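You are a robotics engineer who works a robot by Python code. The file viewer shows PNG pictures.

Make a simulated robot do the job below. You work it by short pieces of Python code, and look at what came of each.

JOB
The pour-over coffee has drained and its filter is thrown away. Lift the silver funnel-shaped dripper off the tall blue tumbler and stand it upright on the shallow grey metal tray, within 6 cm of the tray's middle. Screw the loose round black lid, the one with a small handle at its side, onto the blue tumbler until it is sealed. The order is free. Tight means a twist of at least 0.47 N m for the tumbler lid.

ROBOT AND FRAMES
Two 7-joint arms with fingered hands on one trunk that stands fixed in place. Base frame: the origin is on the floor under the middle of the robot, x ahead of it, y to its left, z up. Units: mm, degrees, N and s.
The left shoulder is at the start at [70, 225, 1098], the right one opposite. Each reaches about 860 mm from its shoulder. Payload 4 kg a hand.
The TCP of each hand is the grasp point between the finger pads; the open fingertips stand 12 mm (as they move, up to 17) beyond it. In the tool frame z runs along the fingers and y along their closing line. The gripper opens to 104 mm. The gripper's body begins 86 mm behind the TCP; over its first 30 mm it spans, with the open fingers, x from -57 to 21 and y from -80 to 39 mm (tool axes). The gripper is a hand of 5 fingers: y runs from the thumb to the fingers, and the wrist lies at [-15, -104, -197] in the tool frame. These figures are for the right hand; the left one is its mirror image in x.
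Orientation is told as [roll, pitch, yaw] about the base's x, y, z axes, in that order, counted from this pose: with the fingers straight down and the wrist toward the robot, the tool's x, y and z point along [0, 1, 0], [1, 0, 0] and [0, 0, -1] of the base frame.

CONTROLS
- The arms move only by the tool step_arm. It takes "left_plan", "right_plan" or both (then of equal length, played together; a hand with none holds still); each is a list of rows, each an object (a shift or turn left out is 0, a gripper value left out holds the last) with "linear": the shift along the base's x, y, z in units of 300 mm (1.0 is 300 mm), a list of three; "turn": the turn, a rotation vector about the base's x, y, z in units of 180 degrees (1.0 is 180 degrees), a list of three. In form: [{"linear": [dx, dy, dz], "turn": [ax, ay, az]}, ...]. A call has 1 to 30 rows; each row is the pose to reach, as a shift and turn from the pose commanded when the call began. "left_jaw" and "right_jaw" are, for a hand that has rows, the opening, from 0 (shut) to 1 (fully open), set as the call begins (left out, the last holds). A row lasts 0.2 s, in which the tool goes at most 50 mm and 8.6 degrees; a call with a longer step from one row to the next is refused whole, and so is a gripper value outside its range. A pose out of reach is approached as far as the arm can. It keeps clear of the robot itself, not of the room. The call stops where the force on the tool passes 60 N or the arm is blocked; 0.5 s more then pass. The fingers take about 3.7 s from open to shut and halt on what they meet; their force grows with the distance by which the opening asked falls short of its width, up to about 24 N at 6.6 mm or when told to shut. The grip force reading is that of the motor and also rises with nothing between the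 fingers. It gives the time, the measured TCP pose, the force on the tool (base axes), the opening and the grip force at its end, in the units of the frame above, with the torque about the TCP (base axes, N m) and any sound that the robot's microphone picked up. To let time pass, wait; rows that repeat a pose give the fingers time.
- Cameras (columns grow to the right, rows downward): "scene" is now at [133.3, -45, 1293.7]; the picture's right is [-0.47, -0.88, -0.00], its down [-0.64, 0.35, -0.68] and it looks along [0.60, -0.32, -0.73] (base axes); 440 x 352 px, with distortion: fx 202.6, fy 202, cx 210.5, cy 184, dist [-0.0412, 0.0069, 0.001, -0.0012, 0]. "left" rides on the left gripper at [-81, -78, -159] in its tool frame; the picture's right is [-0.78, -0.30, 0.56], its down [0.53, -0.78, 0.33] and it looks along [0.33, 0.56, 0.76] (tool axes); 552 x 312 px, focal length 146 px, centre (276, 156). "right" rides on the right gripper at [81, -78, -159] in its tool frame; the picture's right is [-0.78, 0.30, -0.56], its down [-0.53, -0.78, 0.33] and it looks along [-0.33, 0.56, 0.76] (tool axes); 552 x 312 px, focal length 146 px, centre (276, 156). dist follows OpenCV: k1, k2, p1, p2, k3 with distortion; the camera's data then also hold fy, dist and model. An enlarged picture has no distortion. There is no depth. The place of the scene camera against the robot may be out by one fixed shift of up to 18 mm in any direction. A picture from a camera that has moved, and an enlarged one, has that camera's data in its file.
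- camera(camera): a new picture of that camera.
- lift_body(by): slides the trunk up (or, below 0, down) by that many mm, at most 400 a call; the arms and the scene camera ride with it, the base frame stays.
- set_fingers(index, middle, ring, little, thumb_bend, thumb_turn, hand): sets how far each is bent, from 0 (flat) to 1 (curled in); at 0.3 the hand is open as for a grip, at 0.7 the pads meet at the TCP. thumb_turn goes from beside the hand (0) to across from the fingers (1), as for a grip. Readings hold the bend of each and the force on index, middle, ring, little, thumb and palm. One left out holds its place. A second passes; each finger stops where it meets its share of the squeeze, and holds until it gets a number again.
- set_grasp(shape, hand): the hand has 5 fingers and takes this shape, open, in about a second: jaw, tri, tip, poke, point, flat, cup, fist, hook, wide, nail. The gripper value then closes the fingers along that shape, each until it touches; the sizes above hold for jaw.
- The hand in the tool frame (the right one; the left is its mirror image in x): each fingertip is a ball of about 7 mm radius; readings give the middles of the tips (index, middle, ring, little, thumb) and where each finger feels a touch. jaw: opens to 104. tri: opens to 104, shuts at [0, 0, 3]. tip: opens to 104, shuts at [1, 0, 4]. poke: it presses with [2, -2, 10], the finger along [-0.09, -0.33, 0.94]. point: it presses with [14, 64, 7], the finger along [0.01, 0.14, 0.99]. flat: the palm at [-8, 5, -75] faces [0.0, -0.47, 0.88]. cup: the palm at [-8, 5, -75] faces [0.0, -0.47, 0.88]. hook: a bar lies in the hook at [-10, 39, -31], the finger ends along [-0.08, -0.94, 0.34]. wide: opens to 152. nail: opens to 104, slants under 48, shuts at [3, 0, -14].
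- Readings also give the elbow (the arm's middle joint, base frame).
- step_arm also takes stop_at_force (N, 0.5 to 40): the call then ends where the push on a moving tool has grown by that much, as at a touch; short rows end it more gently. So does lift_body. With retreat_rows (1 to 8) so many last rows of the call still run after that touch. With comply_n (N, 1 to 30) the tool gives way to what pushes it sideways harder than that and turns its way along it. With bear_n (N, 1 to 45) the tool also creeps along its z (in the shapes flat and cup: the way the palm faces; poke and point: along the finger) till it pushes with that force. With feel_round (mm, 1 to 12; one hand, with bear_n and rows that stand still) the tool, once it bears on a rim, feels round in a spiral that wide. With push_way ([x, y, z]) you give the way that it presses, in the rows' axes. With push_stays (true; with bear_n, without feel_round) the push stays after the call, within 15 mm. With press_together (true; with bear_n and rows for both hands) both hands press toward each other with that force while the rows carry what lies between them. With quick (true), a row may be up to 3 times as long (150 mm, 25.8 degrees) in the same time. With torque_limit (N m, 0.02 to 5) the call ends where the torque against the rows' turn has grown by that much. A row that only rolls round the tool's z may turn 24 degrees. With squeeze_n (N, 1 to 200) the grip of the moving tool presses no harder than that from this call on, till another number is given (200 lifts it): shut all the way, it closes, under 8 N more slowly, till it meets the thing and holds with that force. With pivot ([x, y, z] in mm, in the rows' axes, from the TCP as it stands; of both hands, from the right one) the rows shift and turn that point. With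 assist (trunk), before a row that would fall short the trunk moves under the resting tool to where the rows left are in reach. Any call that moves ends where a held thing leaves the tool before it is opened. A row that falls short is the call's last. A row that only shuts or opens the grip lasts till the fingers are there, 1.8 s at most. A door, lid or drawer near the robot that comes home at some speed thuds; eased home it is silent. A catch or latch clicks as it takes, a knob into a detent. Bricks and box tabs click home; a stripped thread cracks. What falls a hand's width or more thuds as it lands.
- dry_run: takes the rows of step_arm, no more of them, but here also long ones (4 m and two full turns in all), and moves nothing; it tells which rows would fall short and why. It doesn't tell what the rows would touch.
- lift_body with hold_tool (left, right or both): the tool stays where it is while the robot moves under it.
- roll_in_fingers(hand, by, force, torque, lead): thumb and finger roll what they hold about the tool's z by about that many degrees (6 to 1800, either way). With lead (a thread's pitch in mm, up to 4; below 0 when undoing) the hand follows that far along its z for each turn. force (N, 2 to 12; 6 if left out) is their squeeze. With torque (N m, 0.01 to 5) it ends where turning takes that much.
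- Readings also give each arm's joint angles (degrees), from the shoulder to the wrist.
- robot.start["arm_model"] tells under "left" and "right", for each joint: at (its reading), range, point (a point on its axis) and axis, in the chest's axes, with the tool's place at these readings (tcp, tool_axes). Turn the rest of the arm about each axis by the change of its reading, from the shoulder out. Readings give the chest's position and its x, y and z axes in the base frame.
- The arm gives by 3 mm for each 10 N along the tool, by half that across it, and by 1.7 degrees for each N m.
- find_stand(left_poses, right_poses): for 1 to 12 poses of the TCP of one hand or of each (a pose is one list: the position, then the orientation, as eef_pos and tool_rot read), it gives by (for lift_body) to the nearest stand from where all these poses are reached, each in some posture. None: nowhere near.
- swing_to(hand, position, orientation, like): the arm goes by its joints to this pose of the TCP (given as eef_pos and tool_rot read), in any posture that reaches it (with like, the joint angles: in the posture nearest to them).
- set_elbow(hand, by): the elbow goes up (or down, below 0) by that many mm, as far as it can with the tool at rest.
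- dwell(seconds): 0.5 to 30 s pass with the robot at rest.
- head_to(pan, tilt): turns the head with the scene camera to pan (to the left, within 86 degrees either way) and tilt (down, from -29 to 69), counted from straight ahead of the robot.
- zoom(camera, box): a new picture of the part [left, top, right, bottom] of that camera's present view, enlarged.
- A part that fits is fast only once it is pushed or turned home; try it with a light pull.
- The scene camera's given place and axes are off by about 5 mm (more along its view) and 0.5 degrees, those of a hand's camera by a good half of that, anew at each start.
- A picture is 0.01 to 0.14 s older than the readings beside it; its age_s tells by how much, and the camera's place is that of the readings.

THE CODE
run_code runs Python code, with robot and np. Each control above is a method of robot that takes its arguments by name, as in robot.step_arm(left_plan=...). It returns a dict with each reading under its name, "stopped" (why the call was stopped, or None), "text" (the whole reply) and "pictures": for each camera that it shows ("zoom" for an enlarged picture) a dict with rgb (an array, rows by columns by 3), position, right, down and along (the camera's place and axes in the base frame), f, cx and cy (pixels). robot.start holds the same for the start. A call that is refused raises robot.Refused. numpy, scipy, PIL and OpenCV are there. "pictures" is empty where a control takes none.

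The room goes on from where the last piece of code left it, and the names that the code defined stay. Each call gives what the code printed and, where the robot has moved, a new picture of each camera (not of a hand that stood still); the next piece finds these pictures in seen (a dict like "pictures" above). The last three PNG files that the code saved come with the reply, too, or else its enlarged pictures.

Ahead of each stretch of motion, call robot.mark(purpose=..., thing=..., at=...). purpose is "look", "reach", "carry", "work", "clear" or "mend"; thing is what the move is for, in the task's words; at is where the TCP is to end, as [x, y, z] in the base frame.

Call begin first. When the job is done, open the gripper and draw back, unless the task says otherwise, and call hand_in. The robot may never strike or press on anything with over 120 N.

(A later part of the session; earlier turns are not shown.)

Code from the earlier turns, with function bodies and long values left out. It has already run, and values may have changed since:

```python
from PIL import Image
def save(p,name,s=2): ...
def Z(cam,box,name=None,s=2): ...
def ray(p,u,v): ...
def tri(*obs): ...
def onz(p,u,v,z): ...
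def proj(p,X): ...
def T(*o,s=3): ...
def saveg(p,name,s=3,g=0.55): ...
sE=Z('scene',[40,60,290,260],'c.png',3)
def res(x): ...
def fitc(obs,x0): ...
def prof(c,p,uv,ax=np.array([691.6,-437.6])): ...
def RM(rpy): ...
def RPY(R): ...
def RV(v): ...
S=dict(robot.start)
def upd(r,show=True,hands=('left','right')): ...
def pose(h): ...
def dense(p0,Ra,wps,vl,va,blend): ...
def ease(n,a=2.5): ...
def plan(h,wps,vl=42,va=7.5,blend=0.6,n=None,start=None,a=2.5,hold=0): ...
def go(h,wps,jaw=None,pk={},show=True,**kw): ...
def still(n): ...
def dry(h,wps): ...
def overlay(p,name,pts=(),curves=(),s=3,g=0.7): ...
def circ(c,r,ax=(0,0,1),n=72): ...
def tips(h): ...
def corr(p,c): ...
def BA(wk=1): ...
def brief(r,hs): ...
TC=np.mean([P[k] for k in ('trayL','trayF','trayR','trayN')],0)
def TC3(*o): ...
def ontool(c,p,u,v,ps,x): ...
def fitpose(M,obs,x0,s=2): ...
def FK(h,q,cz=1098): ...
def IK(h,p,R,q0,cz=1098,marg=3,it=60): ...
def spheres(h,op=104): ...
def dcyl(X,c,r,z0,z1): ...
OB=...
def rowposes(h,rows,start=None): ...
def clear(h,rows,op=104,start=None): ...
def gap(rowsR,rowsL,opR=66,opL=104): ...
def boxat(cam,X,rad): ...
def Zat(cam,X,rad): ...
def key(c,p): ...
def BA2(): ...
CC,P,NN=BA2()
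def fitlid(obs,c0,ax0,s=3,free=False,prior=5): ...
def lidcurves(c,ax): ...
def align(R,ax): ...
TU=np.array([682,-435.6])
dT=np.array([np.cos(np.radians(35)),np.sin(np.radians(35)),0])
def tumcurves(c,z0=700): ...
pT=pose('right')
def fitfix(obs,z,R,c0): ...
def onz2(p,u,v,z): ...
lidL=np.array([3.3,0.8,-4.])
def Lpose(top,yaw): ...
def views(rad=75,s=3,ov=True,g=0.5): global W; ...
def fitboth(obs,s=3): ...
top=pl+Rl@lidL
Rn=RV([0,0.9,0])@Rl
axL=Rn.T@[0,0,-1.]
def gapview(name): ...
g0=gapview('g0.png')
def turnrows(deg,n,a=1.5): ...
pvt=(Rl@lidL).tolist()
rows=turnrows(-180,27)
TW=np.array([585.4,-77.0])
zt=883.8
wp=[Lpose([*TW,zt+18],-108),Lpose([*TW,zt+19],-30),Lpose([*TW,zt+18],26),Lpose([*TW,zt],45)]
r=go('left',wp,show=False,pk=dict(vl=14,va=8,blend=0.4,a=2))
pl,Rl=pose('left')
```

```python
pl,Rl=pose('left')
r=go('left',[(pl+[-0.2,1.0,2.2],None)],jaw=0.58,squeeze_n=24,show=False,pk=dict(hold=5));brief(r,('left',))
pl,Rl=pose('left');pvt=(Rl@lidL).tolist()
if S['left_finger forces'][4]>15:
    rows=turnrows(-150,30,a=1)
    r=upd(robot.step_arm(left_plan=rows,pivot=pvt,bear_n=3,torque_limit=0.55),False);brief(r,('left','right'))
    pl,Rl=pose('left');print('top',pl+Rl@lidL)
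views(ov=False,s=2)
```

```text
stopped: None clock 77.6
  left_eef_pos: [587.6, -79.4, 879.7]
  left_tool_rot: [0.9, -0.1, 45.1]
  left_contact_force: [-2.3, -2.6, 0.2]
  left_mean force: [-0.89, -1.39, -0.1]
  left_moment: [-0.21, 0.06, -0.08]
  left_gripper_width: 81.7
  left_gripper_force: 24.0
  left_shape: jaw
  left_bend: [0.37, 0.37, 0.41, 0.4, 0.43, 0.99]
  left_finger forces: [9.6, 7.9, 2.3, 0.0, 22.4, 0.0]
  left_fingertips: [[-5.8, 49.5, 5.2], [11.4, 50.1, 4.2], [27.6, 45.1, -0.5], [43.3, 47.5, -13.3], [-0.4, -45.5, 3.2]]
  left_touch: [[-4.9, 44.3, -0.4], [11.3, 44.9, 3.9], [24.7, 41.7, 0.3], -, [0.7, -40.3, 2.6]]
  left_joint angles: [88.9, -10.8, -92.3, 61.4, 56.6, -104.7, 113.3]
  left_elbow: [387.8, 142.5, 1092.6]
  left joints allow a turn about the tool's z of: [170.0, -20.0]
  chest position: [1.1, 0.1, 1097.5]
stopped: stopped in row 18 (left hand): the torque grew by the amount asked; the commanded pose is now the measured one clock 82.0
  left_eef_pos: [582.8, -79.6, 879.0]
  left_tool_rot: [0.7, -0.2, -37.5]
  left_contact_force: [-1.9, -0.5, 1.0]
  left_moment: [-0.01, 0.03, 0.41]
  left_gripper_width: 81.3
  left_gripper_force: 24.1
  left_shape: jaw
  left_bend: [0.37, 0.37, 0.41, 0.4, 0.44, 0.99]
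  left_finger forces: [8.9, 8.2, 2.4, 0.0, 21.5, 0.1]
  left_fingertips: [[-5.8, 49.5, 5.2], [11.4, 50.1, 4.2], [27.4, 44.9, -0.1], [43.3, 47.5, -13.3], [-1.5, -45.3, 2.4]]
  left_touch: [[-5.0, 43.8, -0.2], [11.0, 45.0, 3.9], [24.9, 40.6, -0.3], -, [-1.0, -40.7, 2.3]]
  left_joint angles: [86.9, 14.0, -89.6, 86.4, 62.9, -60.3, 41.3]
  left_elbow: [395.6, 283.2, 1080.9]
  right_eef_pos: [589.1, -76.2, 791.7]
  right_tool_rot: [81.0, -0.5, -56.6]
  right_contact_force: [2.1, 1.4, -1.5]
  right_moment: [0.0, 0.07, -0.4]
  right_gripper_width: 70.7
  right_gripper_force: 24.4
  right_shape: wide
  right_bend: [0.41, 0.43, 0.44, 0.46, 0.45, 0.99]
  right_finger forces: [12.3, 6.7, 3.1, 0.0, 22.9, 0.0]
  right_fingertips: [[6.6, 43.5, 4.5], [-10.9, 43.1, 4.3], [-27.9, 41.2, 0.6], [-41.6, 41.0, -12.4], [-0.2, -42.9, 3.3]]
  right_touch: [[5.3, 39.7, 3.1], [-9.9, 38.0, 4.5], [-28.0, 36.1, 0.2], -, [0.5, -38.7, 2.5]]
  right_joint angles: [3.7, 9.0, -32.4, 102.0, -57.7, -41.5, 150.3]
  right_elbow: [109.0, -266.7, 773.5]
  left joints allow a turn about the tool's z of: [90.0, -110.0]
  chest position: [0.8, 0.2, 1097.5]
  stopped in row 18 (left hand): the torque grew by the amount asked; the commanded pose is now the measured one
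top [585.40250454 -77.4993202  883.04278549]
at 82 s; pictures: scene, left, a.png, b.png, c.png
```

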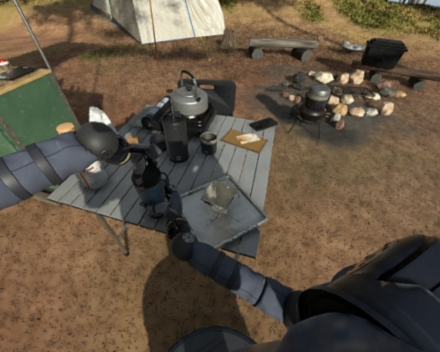

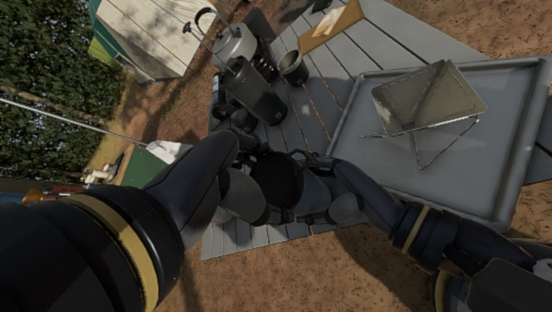

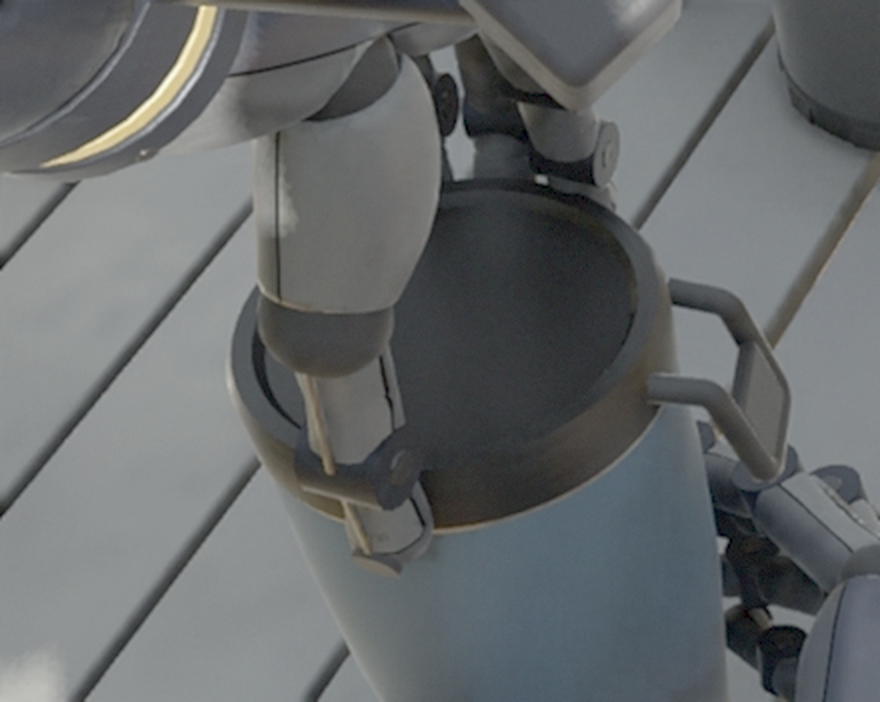

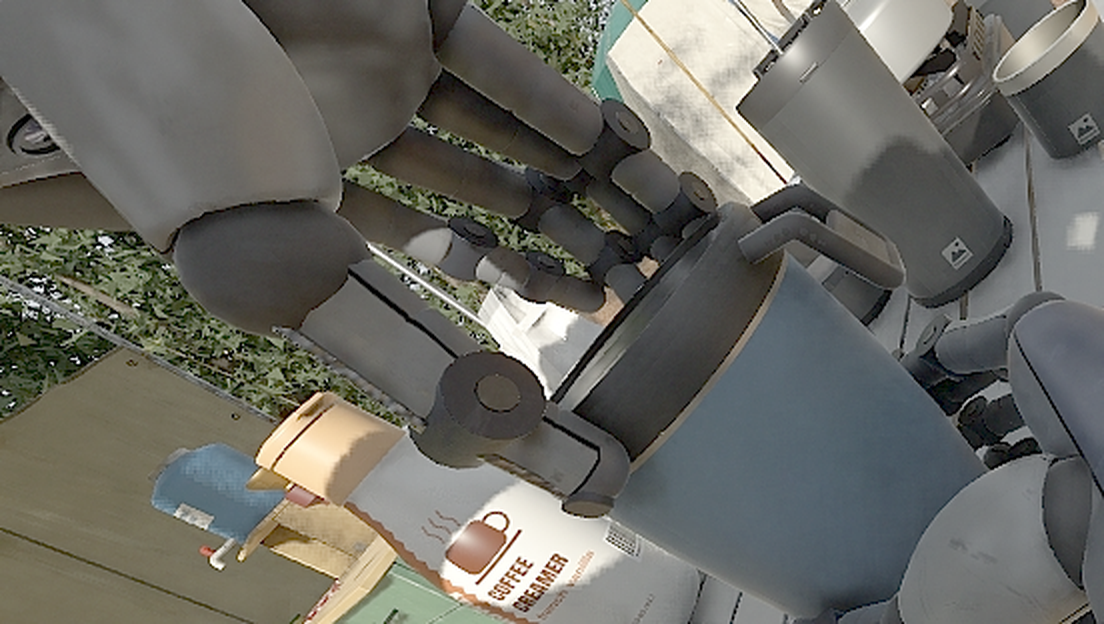

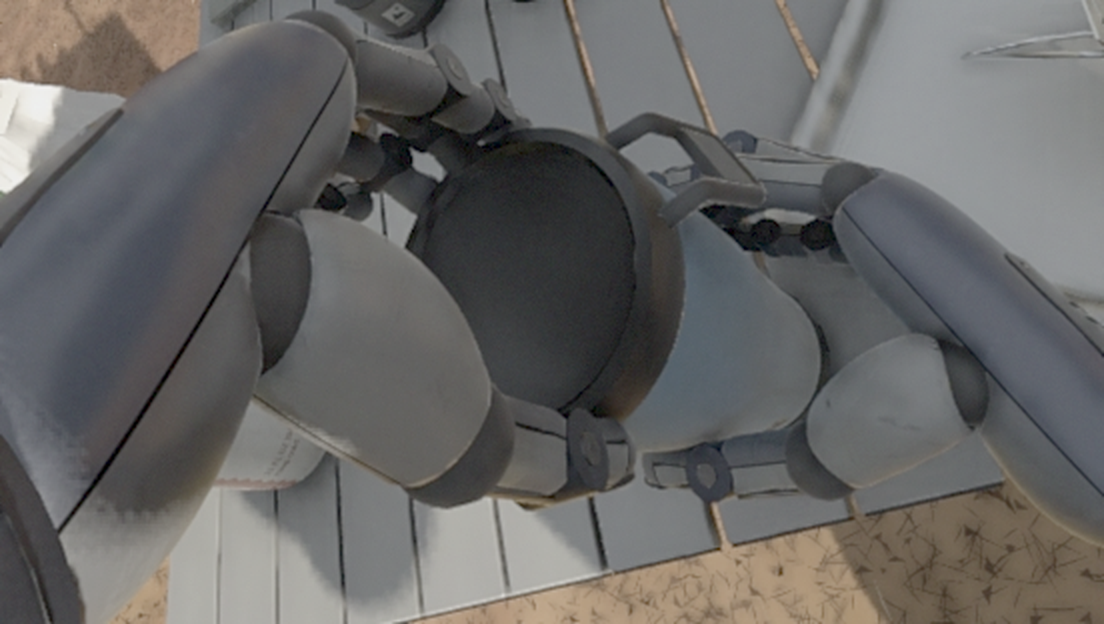

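```python
pl,Rl=pose('left');lidL2=np.array([3.0,2.0,-5]);pvt=(Rl@lidL2).tolist()
lab0=Z('right',[285,195,345,245])
r=upd(robot.step_arm(left_plan=turnrows(-16,14,a=0.5),pivot=pvt,torque_limit=0.3),False);brief(r,('left','right'))
views(ov=False,s=2)
lab1=Z('right',[285,195,345,245])
Image.fromarray((255*(np.r_[lab0['rgb'],lab1['rgb']]/255.)**0.45).astype(np.uint8)).save('d.png')
```

```text
stopped: stopped in row 6 (left hand): the torque grew by the amount asked; the commanded pose is now the measured one clock 84.6
  left_eef_pos: [583.5, -77.9, 879.9]
  left_tool_rot: [0.5, -0.1, -41.6]
  left_contact_force: [-1.7, -0.6, 0.0]
  left_moment: [0.0, 0.05, 0.62]
  left_gripper_width: 81.4
  left_gripper_force: 24.5
  left_shape: jaw
  left_bend: [0.37, 0.37, 0.41, 0.4, 0.43, 1.0]
  left_finger forces: [8.9, 8.7, 3.7, 0.0, 22.4, 0.1]
  left_fingertips: [[-5.8, 49.5, 5.2], [11.4, 50.1, 4.2], [27.2, 45.2, 1.5], [43.3, 47.5, -13.3], [0.5, -45.2, 2.8]]
  left_touch: [[-4.8, 44.2, -0.1], [11.1, 45.2, 4.1], [25.5, 41.2, 1.0], -, [0.7, -40.3, 2.0]]
  left_joint angles: [86.4, 14.5, -88.9, 85.5, 65.7, -58.5, 35.1]
  left_elbow: [393.4, 284.8, 1075.4]
  right_eef_pos: [589.0, -74.8, 791.5]
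  right_tool_rot: [80.8, -0.5, -58.0]
  right_contact_force: [1.1, 0.9, -0.5]
  right_moment: [0.07, 0.1, -0.52]
  right_gripper_width: 70.5
  right_gripper_force: 24.3
  right_shape: wide
  right_bend: [0.41, 0.43, 0.44, 0.46, 0.45, 0.99]
  right_finger forces: [12.2, 6.8, 3.7, 0.0, 23.9, 0.0]
  right_fingertips: [[6.2, 43.9, 5.0], [-10.9, 43.1, 4.3], [-27.9, 41.2, 0.6], [-41.6, 41.0, -12.4], [-0.2, -42.9, 3.3]]
  right_touch: [[5.9, 40.0, 3.5], [-9.7, 38.2, 3.7], [-26.9, 35.9, 0.1], -, [-0.5, -39.4, 0.2]]
  right_joint angles: [3.7, 7.8, -32.2, 101.7, -58.6, -42.7, 150.3]
  right_elbow: [105.6, -258.6, 771.0]
  left joints allow a turn about the tool's z of: [90.0, -110.0]
  chest position: [0.7, 0.6, 1097.5]
  stopped in row 6 (left hand): the torque grew by the amount asked; the commanded pose is now the measured one
at 85 s; pictures: scene, left, b.png, c.png, d.png
```

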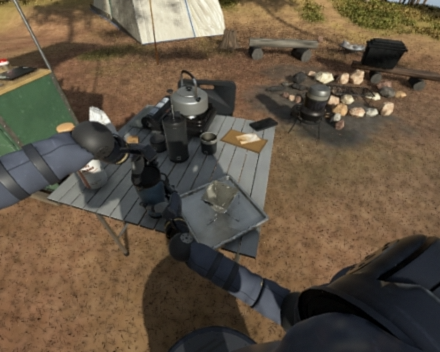

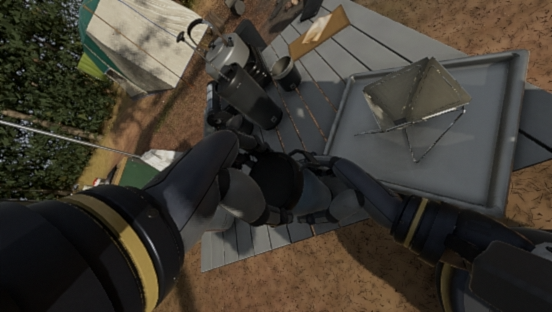

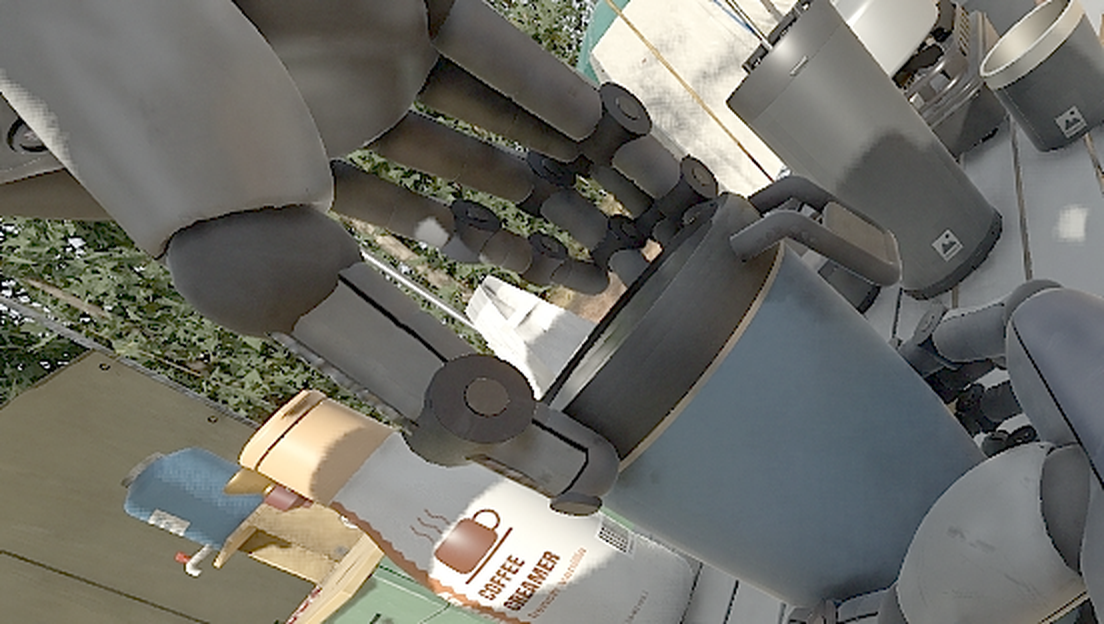

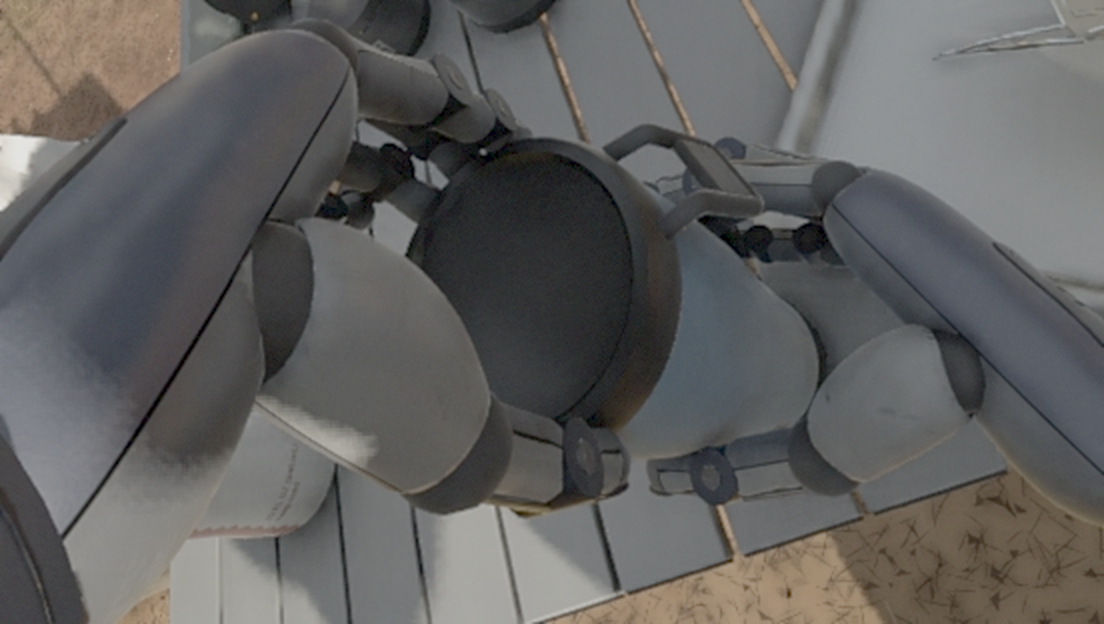

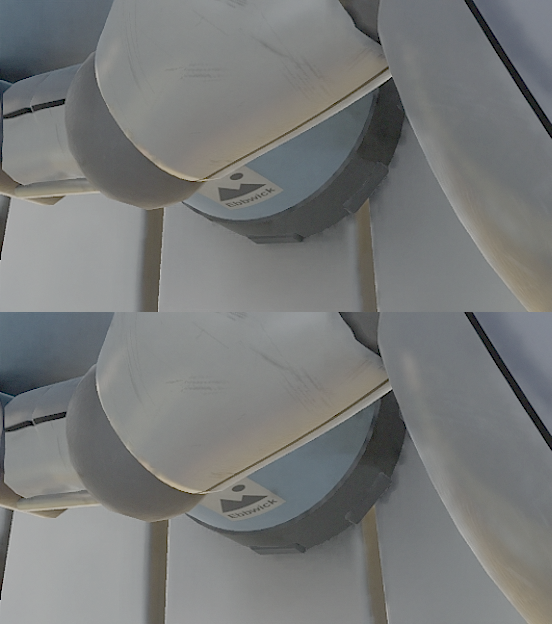

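```python
pl,Rl=pose('left');ga=gapview('x.png')
r=go('left',[(pl+[0,0,6],None)],show=False,pk=dict(vl=1.3,a=0.5),stop_at_force=4);brief(r,('left',));print(S['right_contact_force'],S['right_moment'])
gb=gapview('x.png')
Image.fromarray((255*(np.concatenate([g['rgb'][:,120:440] for g in(g0,ga,gb)],1)/255.)**0.5).astype(np.uint8)).resize((1920,624),Image.LANCZOS).save('x.png')
```

```text
stopped: stopped in row 6 (left hand): the force on the tool changed by as much as was asked; the commanded pose now lies on the row's line, as far along as the tool got clock 86.5
  left_eef_pos: [583.4, -78.4, 879.8]
  left_tool_rot: [0.5, -0.1, -41.4]
  left_contact_force: [-0.8, -0.2, -3.8]
  left_moment: [-0.04, -0.01, 0.44]
  left_gripper_width: 81.1
  left_gripper_force: 23.9
  left_shape: jaw
  left_bend: [0.38, 0.37, 0.41, 0.4, 0.43, 1.0]
  left_finger forces: [8.9, 8.2, 3.7, 0.1, 21.7, 0.0]
  left_fingertips: [[-6.6, 48.9, 5.0], [11.4, 50.1, 4.2], [27.2, 45.2, 1.5], [43.3, 47.5, -13.3], [2.2, -44.9, 3.1]]
  left_touch: [[-5.0, 44.8, 2.7], [10.7, 45.5, 4.1], [25.2, 41.2, 0.2], -, [1.7, -39.4, 2.5]]
  left_joint angles: [86.4, 14.5, -88.7, 85.6, 65.7, -58.8, 35.4]
  left_elbow: [393.4, 284.8, 1075.4]
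  left joints allow a turn about the tool's z of: [90.0, -110.0]
  chest position: [0.9, 0.0, 1098.3]
  stopped in row 6 (left hand): the force on the tool changed by as much as was asked; the commanded pose now lies on the row's line, as far along as the tool got
[1.1, -0.4, -1.8] [0.04, 0.07, -0.44]
at 86 s; pictures: scene, x.png
```

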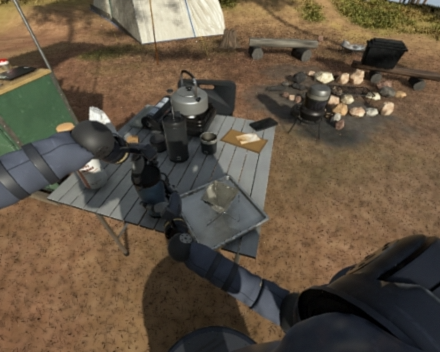

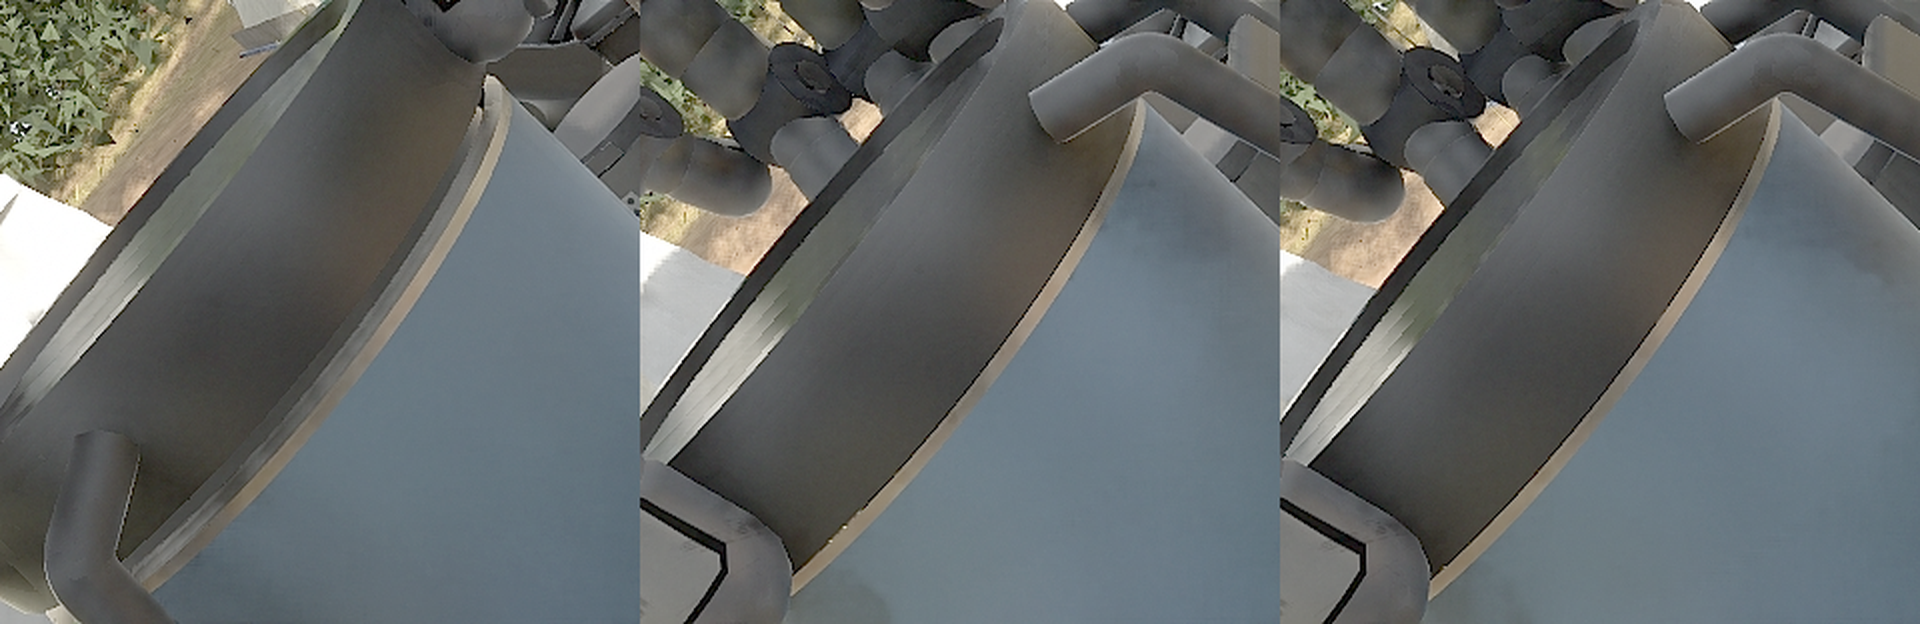

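```python
pl,Rl=pose('left');LH=np.array([530,130,970.])
robot.mark(purpose='clear',thing='black lid',at=LH.tolist())
r=upd(robot.step_arm(left_plan=still(1),left_jaw=1.0),False);print(S['left_gripper_width'],S['left_finger forces'])
pl,Rl=pose('left')
r=go('left',[(pl+[0,0,55],None),(LH,[0,0,-25])],show=False,pk=dict(blend=0.3));brief(r,('left','right'))
p1,R1=pose('right');RB=RM([81.3,-0.6,-55]);GB=pT[0].copy()
wR=[(p1+[0,0,112],None),(pT[0]+[-25,170,128],RB),(GB+[0,0,118],None),(GB+[0,0,10],None)]
rows=plan('right',wR,vl=32,blend=0.9,a=3.5);print(len(rows));clear('right',rows,op=74)
for k in('drip','driplegs','cup','press'):print(k,min([int(min(dcyl(np.array([p+[0,0,h]]),*OB[k])[0] for h in(-60,0,40))-42) for p,R in rowposes('right',rows)]))
print(gap(rows,still(len(rows)),74,104));print(robot.dry_run(right_plan=rows)['text'])
a=Zat('scene',np.r_[TW,810],110);saveg(a,'a.png',2,0.6)
a=Zat('left',np.r_[TW,830],90);saveg(a,'b.png',2,0.6)
```

```text
96.6 [0.0, 0.0, 0.0, 0.0, 0.0, 0.0]
stopped: None clock 90.5
  left_eef_pos: [528.1, 133.3, 970.0]
  left_tool_rot: [0.0, 0.2, -25.1]
  left_contact_force: [0.1, 0.2, 0.0]
  left_moment: [-0.03, 0.02, 0.0]
  left_gripper_width: 96.5
  left_gripper_force: 0.1
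  left_shape: jaw
  left_bend: [0.33, 0.3, 0.3, 0.31, 0.35, 0.97]
  left_finger forces: [0.0, 0.1, 0.0, 0.0, 0.1, 0.0]
  left_fingertips: [[-6.2, 54.2, 4.2], [10.9, 59.1, 4.1], [28.5, 58.6, 1.1], [42.5, 55.6, -18.9], [0.6, -59.2, 1.2]]
  left_joint angles: [94.2, 49.2, -81.9, 114.7, 72.6, -71.4, 43.3]
  left_elbow: [299.5, 460.3, 1117.4]
  right_eef_pos: [589.1, -74.9, 793.0]
  right_tool_rot: [81.0, -0.5, -58.1]
  right_contact_force: [-0.7, -0.4, -4.9]
  right_moment: [0.02, -0.01, -0.02]
  right_gripper_width: 69.3
  right_gripper_force: 24.0
  right_shape: wide
  right_bend: [0.41, 0.43, 0.44, 0.46, 0.47, 0.99]
  right_finger forces: [12.3, 5.9, 2.8, 0.0, 21.3, 0.0]
  right_fingertips: [[5.3, 44.0, 4.5], [-12.0, 43.3, 3.9], [-27.6, 40.8, 0.1], [-41.6, 41.0, -12.4], [0.2, -43.8, 3.2]]
  right_touch: [[6.3, 39.8, 3.0], [-11.0, 38.4, 3.9], [-26.4, 35.3, -0.2], -, [-0.3, -39.4, 1.9]]
  right_joint angles: [3.7, 7.8, -32.2, 101.9, -58.6, -42.8, 150.1]
  right_elbow: [105.4, -259.5, 772.2]
  left joints allow a turn about the tool's z of: [190.0, -160.0]
  chest position: [0.8, 0.3, 1098.2]
23
tum [267, 267, 267, 266, 260, 244, 217, 187, 157, 126, 96, 66, 37, 9, -2, -4, -9, -9, -7, -11, -11, -11, -11]
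driplegs [44, 50, 65, 88, 109, 120, 123, 125, 127, 130, 135, 137, 138, 143, 147, 152, 157, 154, 137, 117, 102, 94, 92]
table [45, 59, 80, 109, 135, 150, 156, 159, 162, 164, 166, 167, 167, 165, 164, 162, 157, 143, 118, 90, 68, 55, 51]
drip 71
driplegs 94
cup 49
press 79
[204, 194, 178, 160, 150, 157, 178, 205, 233, 262, 291, 320, 350, 381, 411, 441, 469, 488, 499, 506, 511, 515, 517]
every row is in reach
right fingertips at the last pose, as now bent (base frame): [[714.0, -469.0, 807.0], [711.0, -470.0, 791.0], [704.0, -472.0, 775.0], [693.0, -480.0, 763.0], [661.0, -398.0, 802.0]]
at 91 s; pictures: scene, left, a.png, b.png
```

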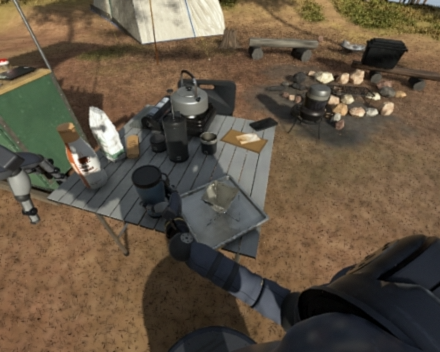

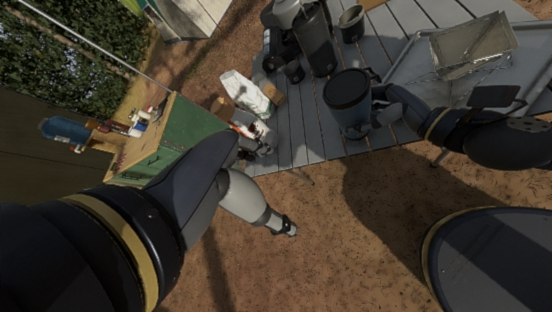

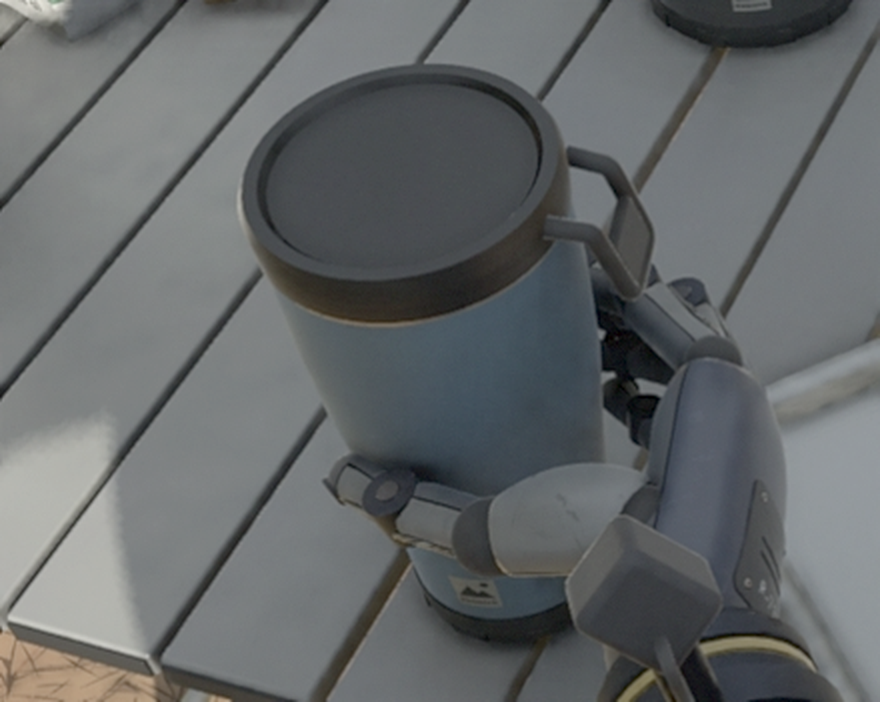

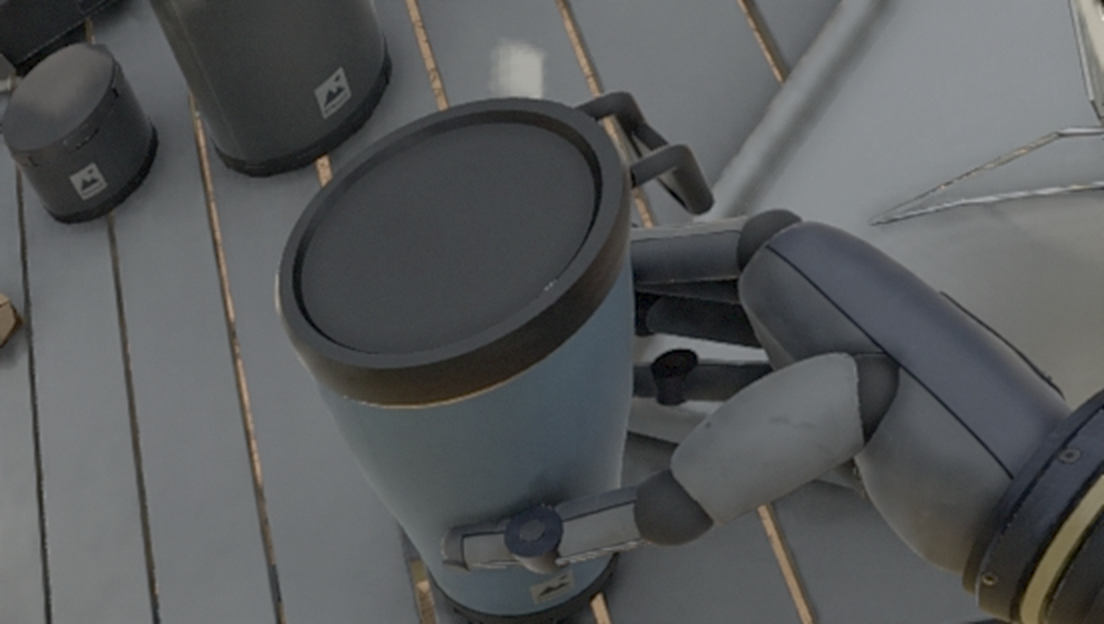

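```python
robot.mark(purpose='carry',thing='blue tumbler',at=GB.round().tolist())
r=upd(robot.step_arm(right_plan=rows),False);brief(r,('right',))
if r['stopped'] is None:
    p1,R1=pose('right')
    r=go('right',[(p1+[0,0,-18],None)],show=False,pk=dict(vl=2.2,a=0.5),stop_at_force=8);brief(r,('right',))
W={k:Zat(k,np.r_[TU,795],110) for k in('scene','right')}
for (k,p),nm in zip(W.items(),'abc'): overlay(corr(p,CC[k[0]]),nm+'.png',[],tumcurves(TU)[::2],s=2)
```

```text
stopped: None clock 96.1
  right_eef_pos: [684.2, -436.5, 801.8]
  right_tool_rot: [81.1, -0.7, -55.2]
  right_contact_force: [0.2, 0.0, -5.1]
  right_moment: [0.05, 0.02, 0.02]
  right_gripper_width: 68.7
  right_gripper_force: 23.7
  right_shape: wide
  right_bend: [0.42, 0.43, 0.44, 0.46, 0.48, 0.99]
  right_finger forces: [13.3, 6.3, 3.0, 0.1, 22.6, 0.1]
  right_fingertips: [[4.4, 43.9, 4.2], [-12.0, 43.3, 3.9], [-27.6, 40.8, 0.1], [-41.6, 41.0, -12.4], [-0.4, -43.0, 2.7]]
  right_touch: [[5.3, 39.7, 3.0], [-10.6, 37.9, 2.9], [-27.2, 36.2, 0.1], -, [0.4, -38.2, 1.7]]
  right_joint angles: [15.4, 41.6, -13.1, 73.5, 1.4, -1.5, 126.1]
  right_elbow: [155.4, -441.0, 862.7]
  right joints allow a turn about the tool's z of: [130.0, -60.0]
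  chest position: [0.8, -0.4, 1098.3]
stopped: stopped in row 9 (right hand): the force on the tool changed by as much as was asked; the commanded pose now lies on the row's line, as far along as the tool got clock 98.7
  right_eef_pos: [685.0, -436.6, 790.7]
  right_tool_rot: [81.1, -0.8, -55.2]
  right_contact_force: [0.3, 0.5, -1.1]
  right_moment: [-0.06, -0.03, 0.02]
  right_gripper_width: 69.8
  right_gripper_force: 24.1
  right_shape: wide
  right_bend: [0.41, 0.42, 0.44, 0.46, 0.47, 0.99]
  right_finger forces: [12.4, 5.7, 3.6, 0.1, 21.4, 0.0]
  right_fingertips: [[6.8, 44.5, 4.2], [-10.6, 43.3, 3.6], [-27.3, 40.9, 0.0], [-41.6, 41.0, -12.4], [1.1, -42.8, 3.0]]
  right_touch: [[6.6, 40.8, 5.0], [-9.9, 37.4, 4.6], [-26.2, 35.9, 0.3], -, [0.9, -39.5, 1.5]]
  right_joint angles: [15.6, 40.1, -12.8, 71.1, 1.1, 0.3, 124.9]
  right_elbow: [158.4, -435.0, 855.9]
  right joints allow a turn about the tool's z of: [130.0, -60.0]
  chest position: [-0.3, -0.5, 1098.3]
  stopped in row 9 (right hand): the force on the tool changed by as much as was asked; the commanded pose now lies on the row's line, as far along as the tool got
at 99 s; pictures: scene, right, a.png, b.png
```

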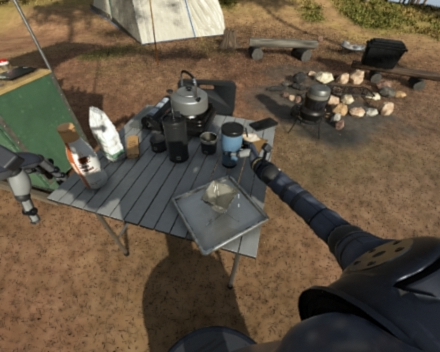

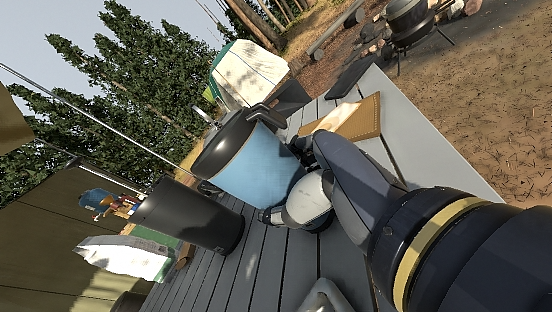

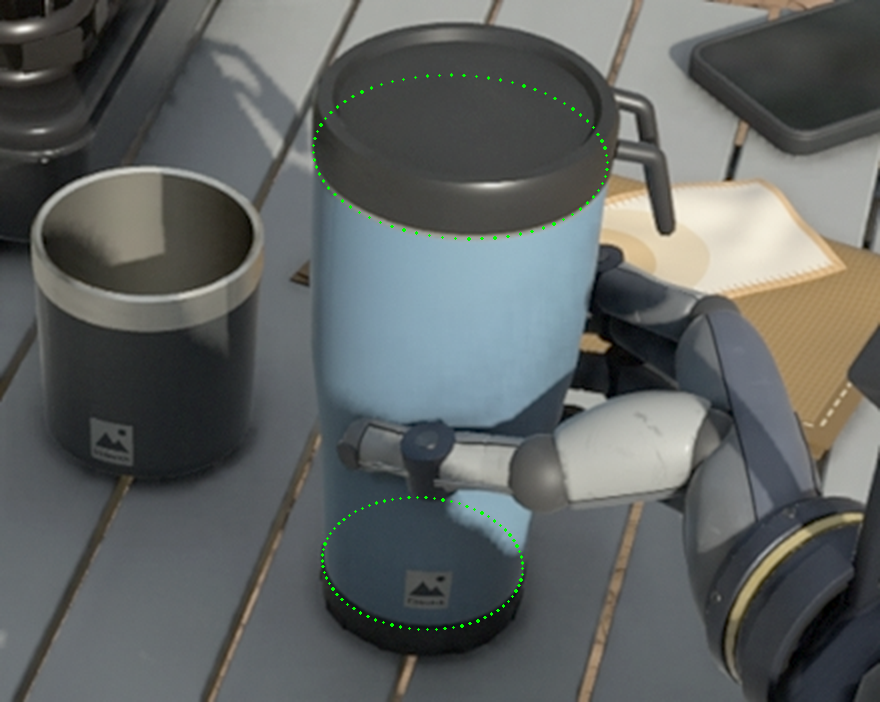

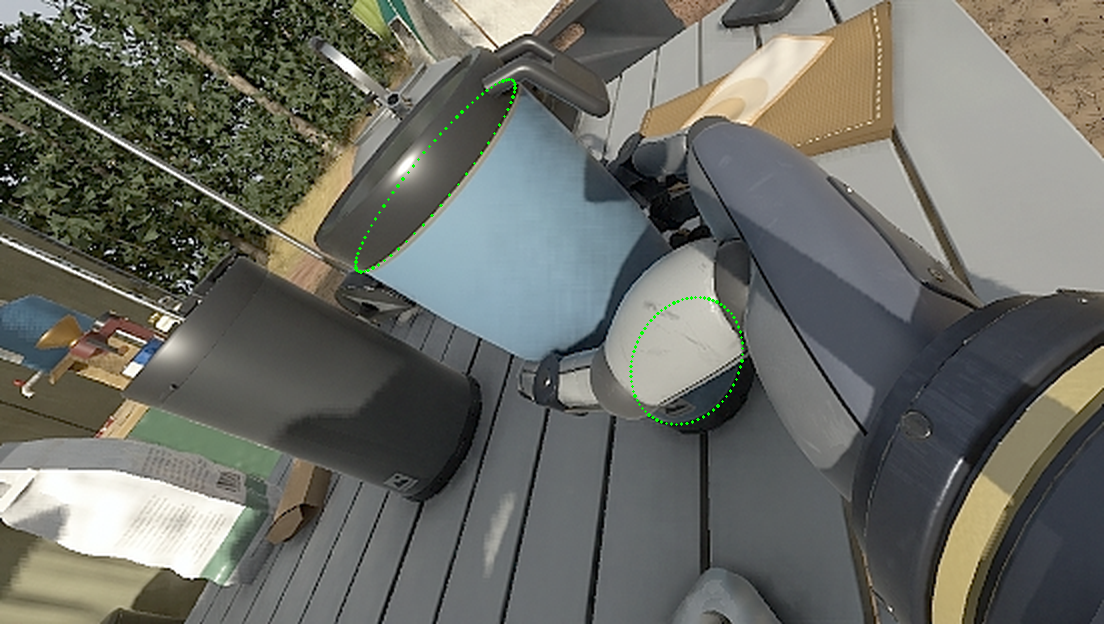

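```python
p1,R1=pose('right');EH=p1-dT*175+[0,0,55]
robot.mark(purpose='clear',thing='blue tumbler',at=EH.round().tolist())
r=upd(robot.step_arm(right_plan=still(1),right_jaw=0.72),False);print(S['right_gripper_width'],S['right_finger forces'])
if max(S['right_finger forces'])<0.5 and S['right_gripper_width']>95:
    r=go('right',[(p1-dT*110,None),(EH,None)],show=False,pk=dict(vl=36,blend=0.4));brief(r,('right',))
sZ=Z('scene',[40,60,290,260])
Image.fromarray(np.concatenate([sE['rgb'],sZ['rgb']],1).astype(np.uint8)).resize((1760,702),Image.LANCZOS).save('a.png')
sY=Z('scene',[165,168,277,258]);overlay(corr(sY,CC['s']),'b.png',[np.r_[TC[:2],705]],[circ(np.r_[TC[:2],705],60)],s=3)
a=Zat('right',np.r_[TU,810],110);saveg(a,'c.png',2,0.7)
```

```text
107.6 [0.0, 0.1, 0.0, 0.1, 0.0, 0.0]
stopped: None clock 103.1
  right_eef_pos: [540.9, -535.9, 845.2]
  right_tool_rot: [81.1, -0.7, -55.2]
  right_contact_force: [-0.2, -0.7, -0.5]
  right_moment: [-0.01, 0.01, -0.02]
  right_gripper_width: 107.9
  right_gripper_force: 0.0
  right_shape: wide
  right_bend: [0.28, 0.29, 0.28, 0.26, 0.35, 0.97]
  right_finger forces: [0.0, 0.0, 0.0, 0.0, 0.1, 0.0]
  right_fingertips: [[6.6, 62.4, 2.4], [-10.6, 61.8, 2.2], [-28.7, 62.0, -2.3], [-42.9, 59.8, -21.7], [0.3, -61.9, 0.5]]
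  right_joint angles: [-22.6, 57.4, 13.5, 89.9, 12.1, 6.5, 130.7]
  right_elbow: [19.4, -505.7, 931.3]
  right joints allow a turn about the tool's z of: [30.0, -90.0]
  chest position: [-0.3, -0.6, 1098.3]
at 104 s; pictures: scene, right, a.png, b.png, c.png
```

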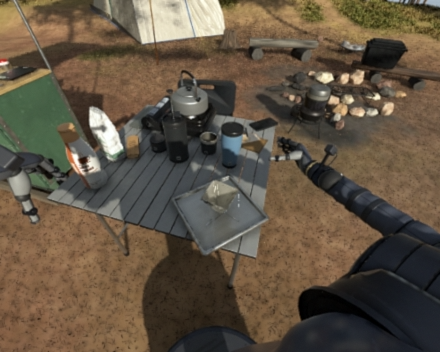

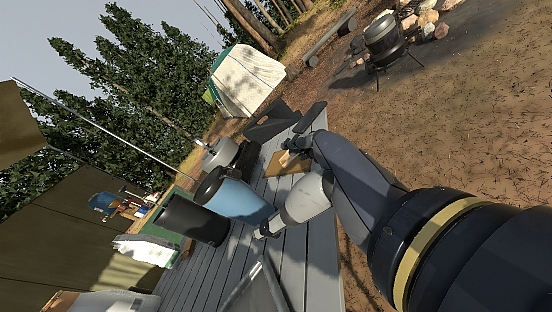

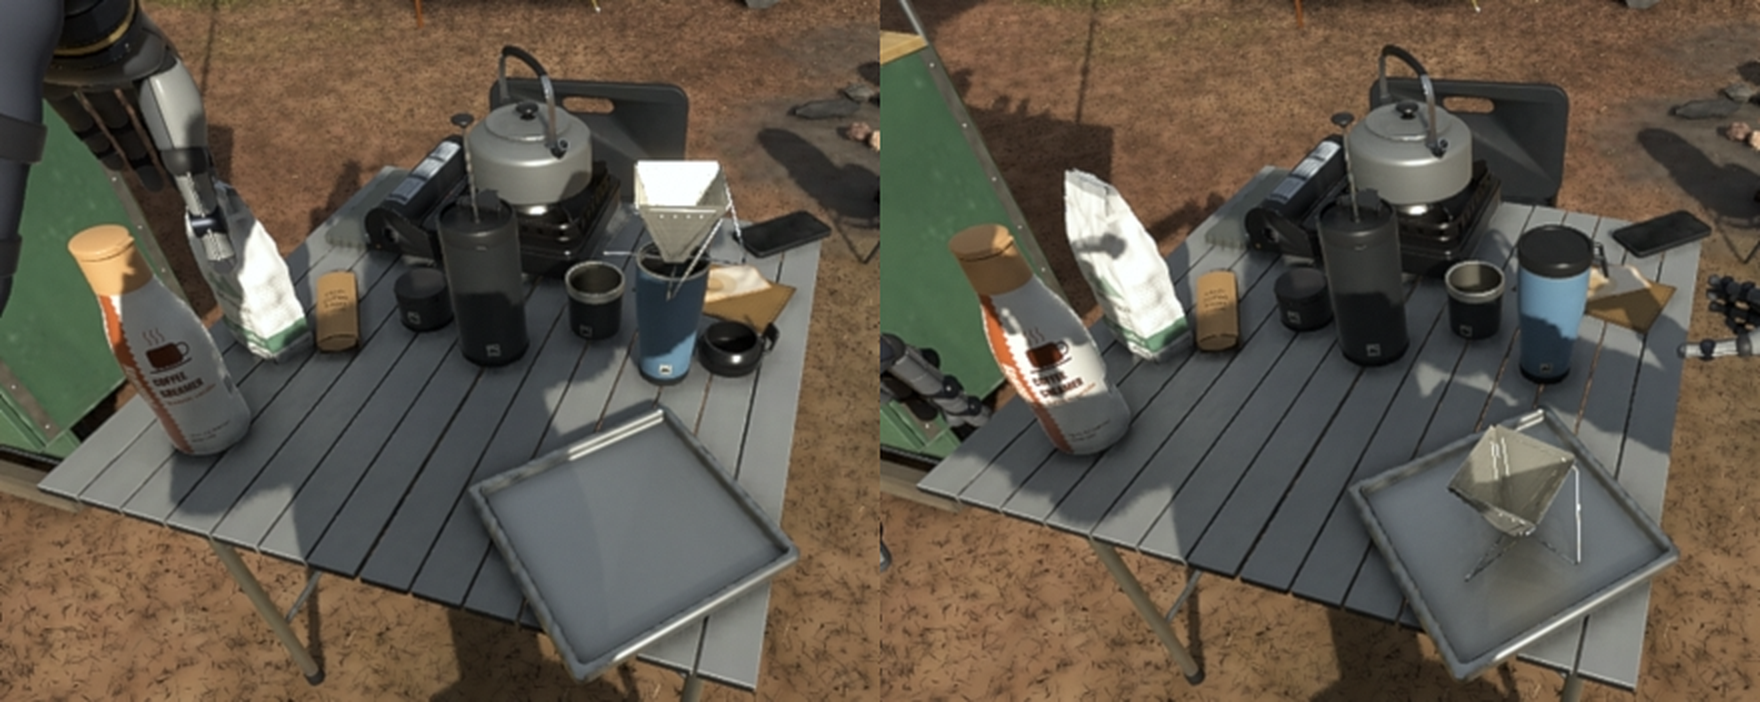

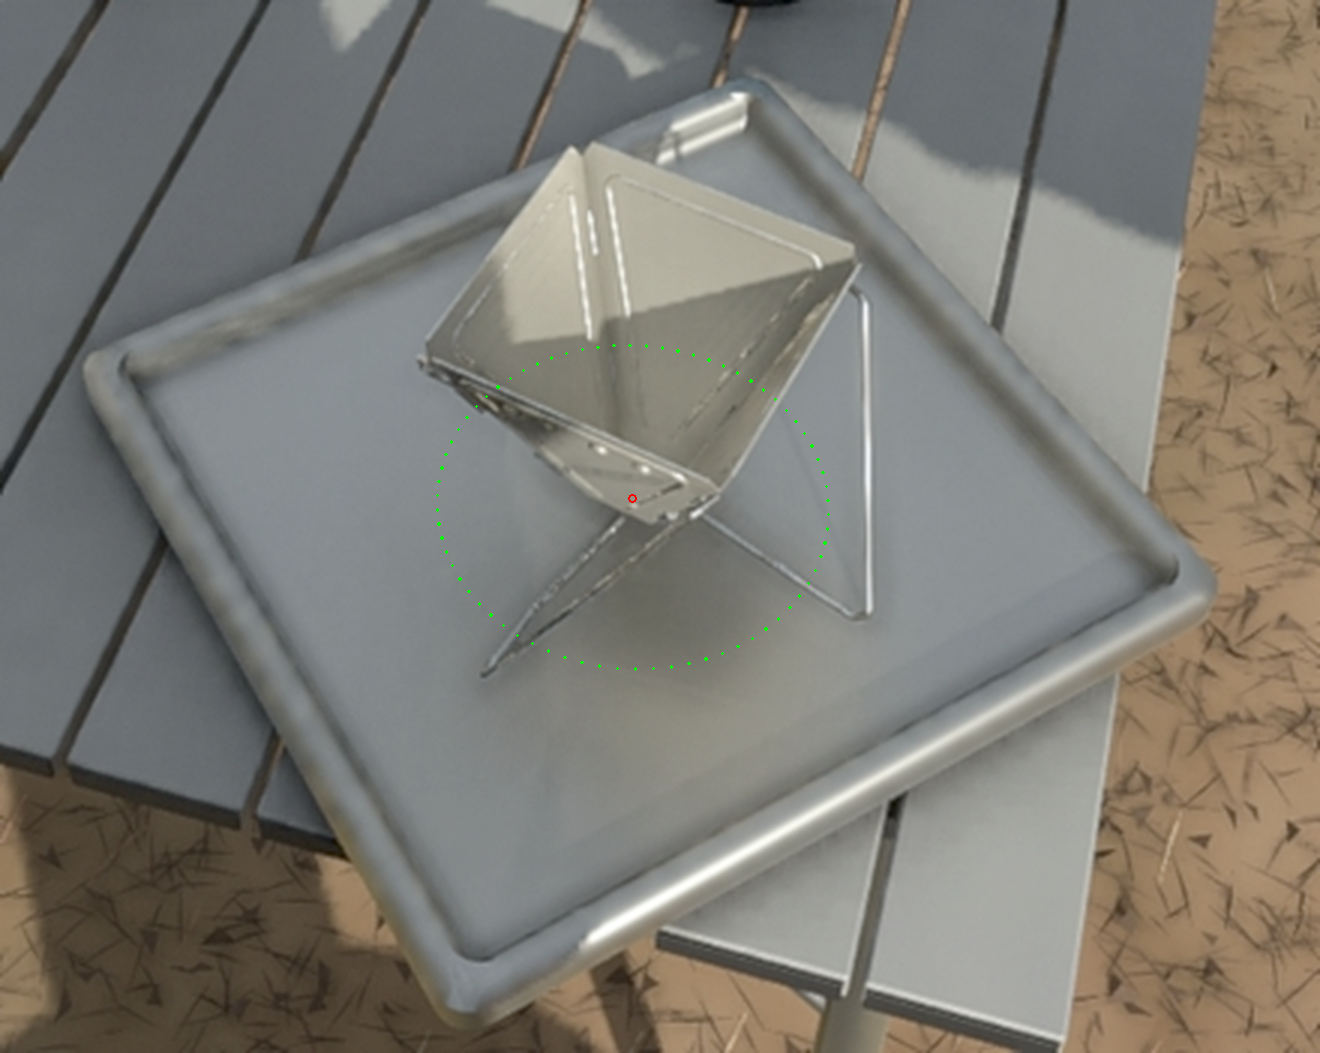

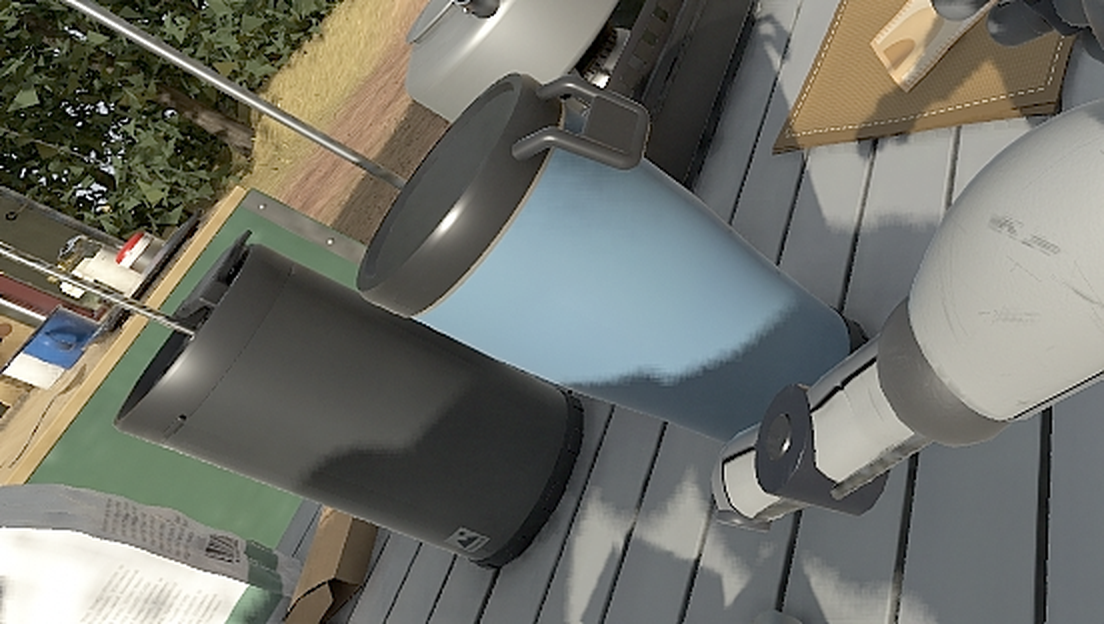

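Request:
hand_in()

```text
Handed in.
```

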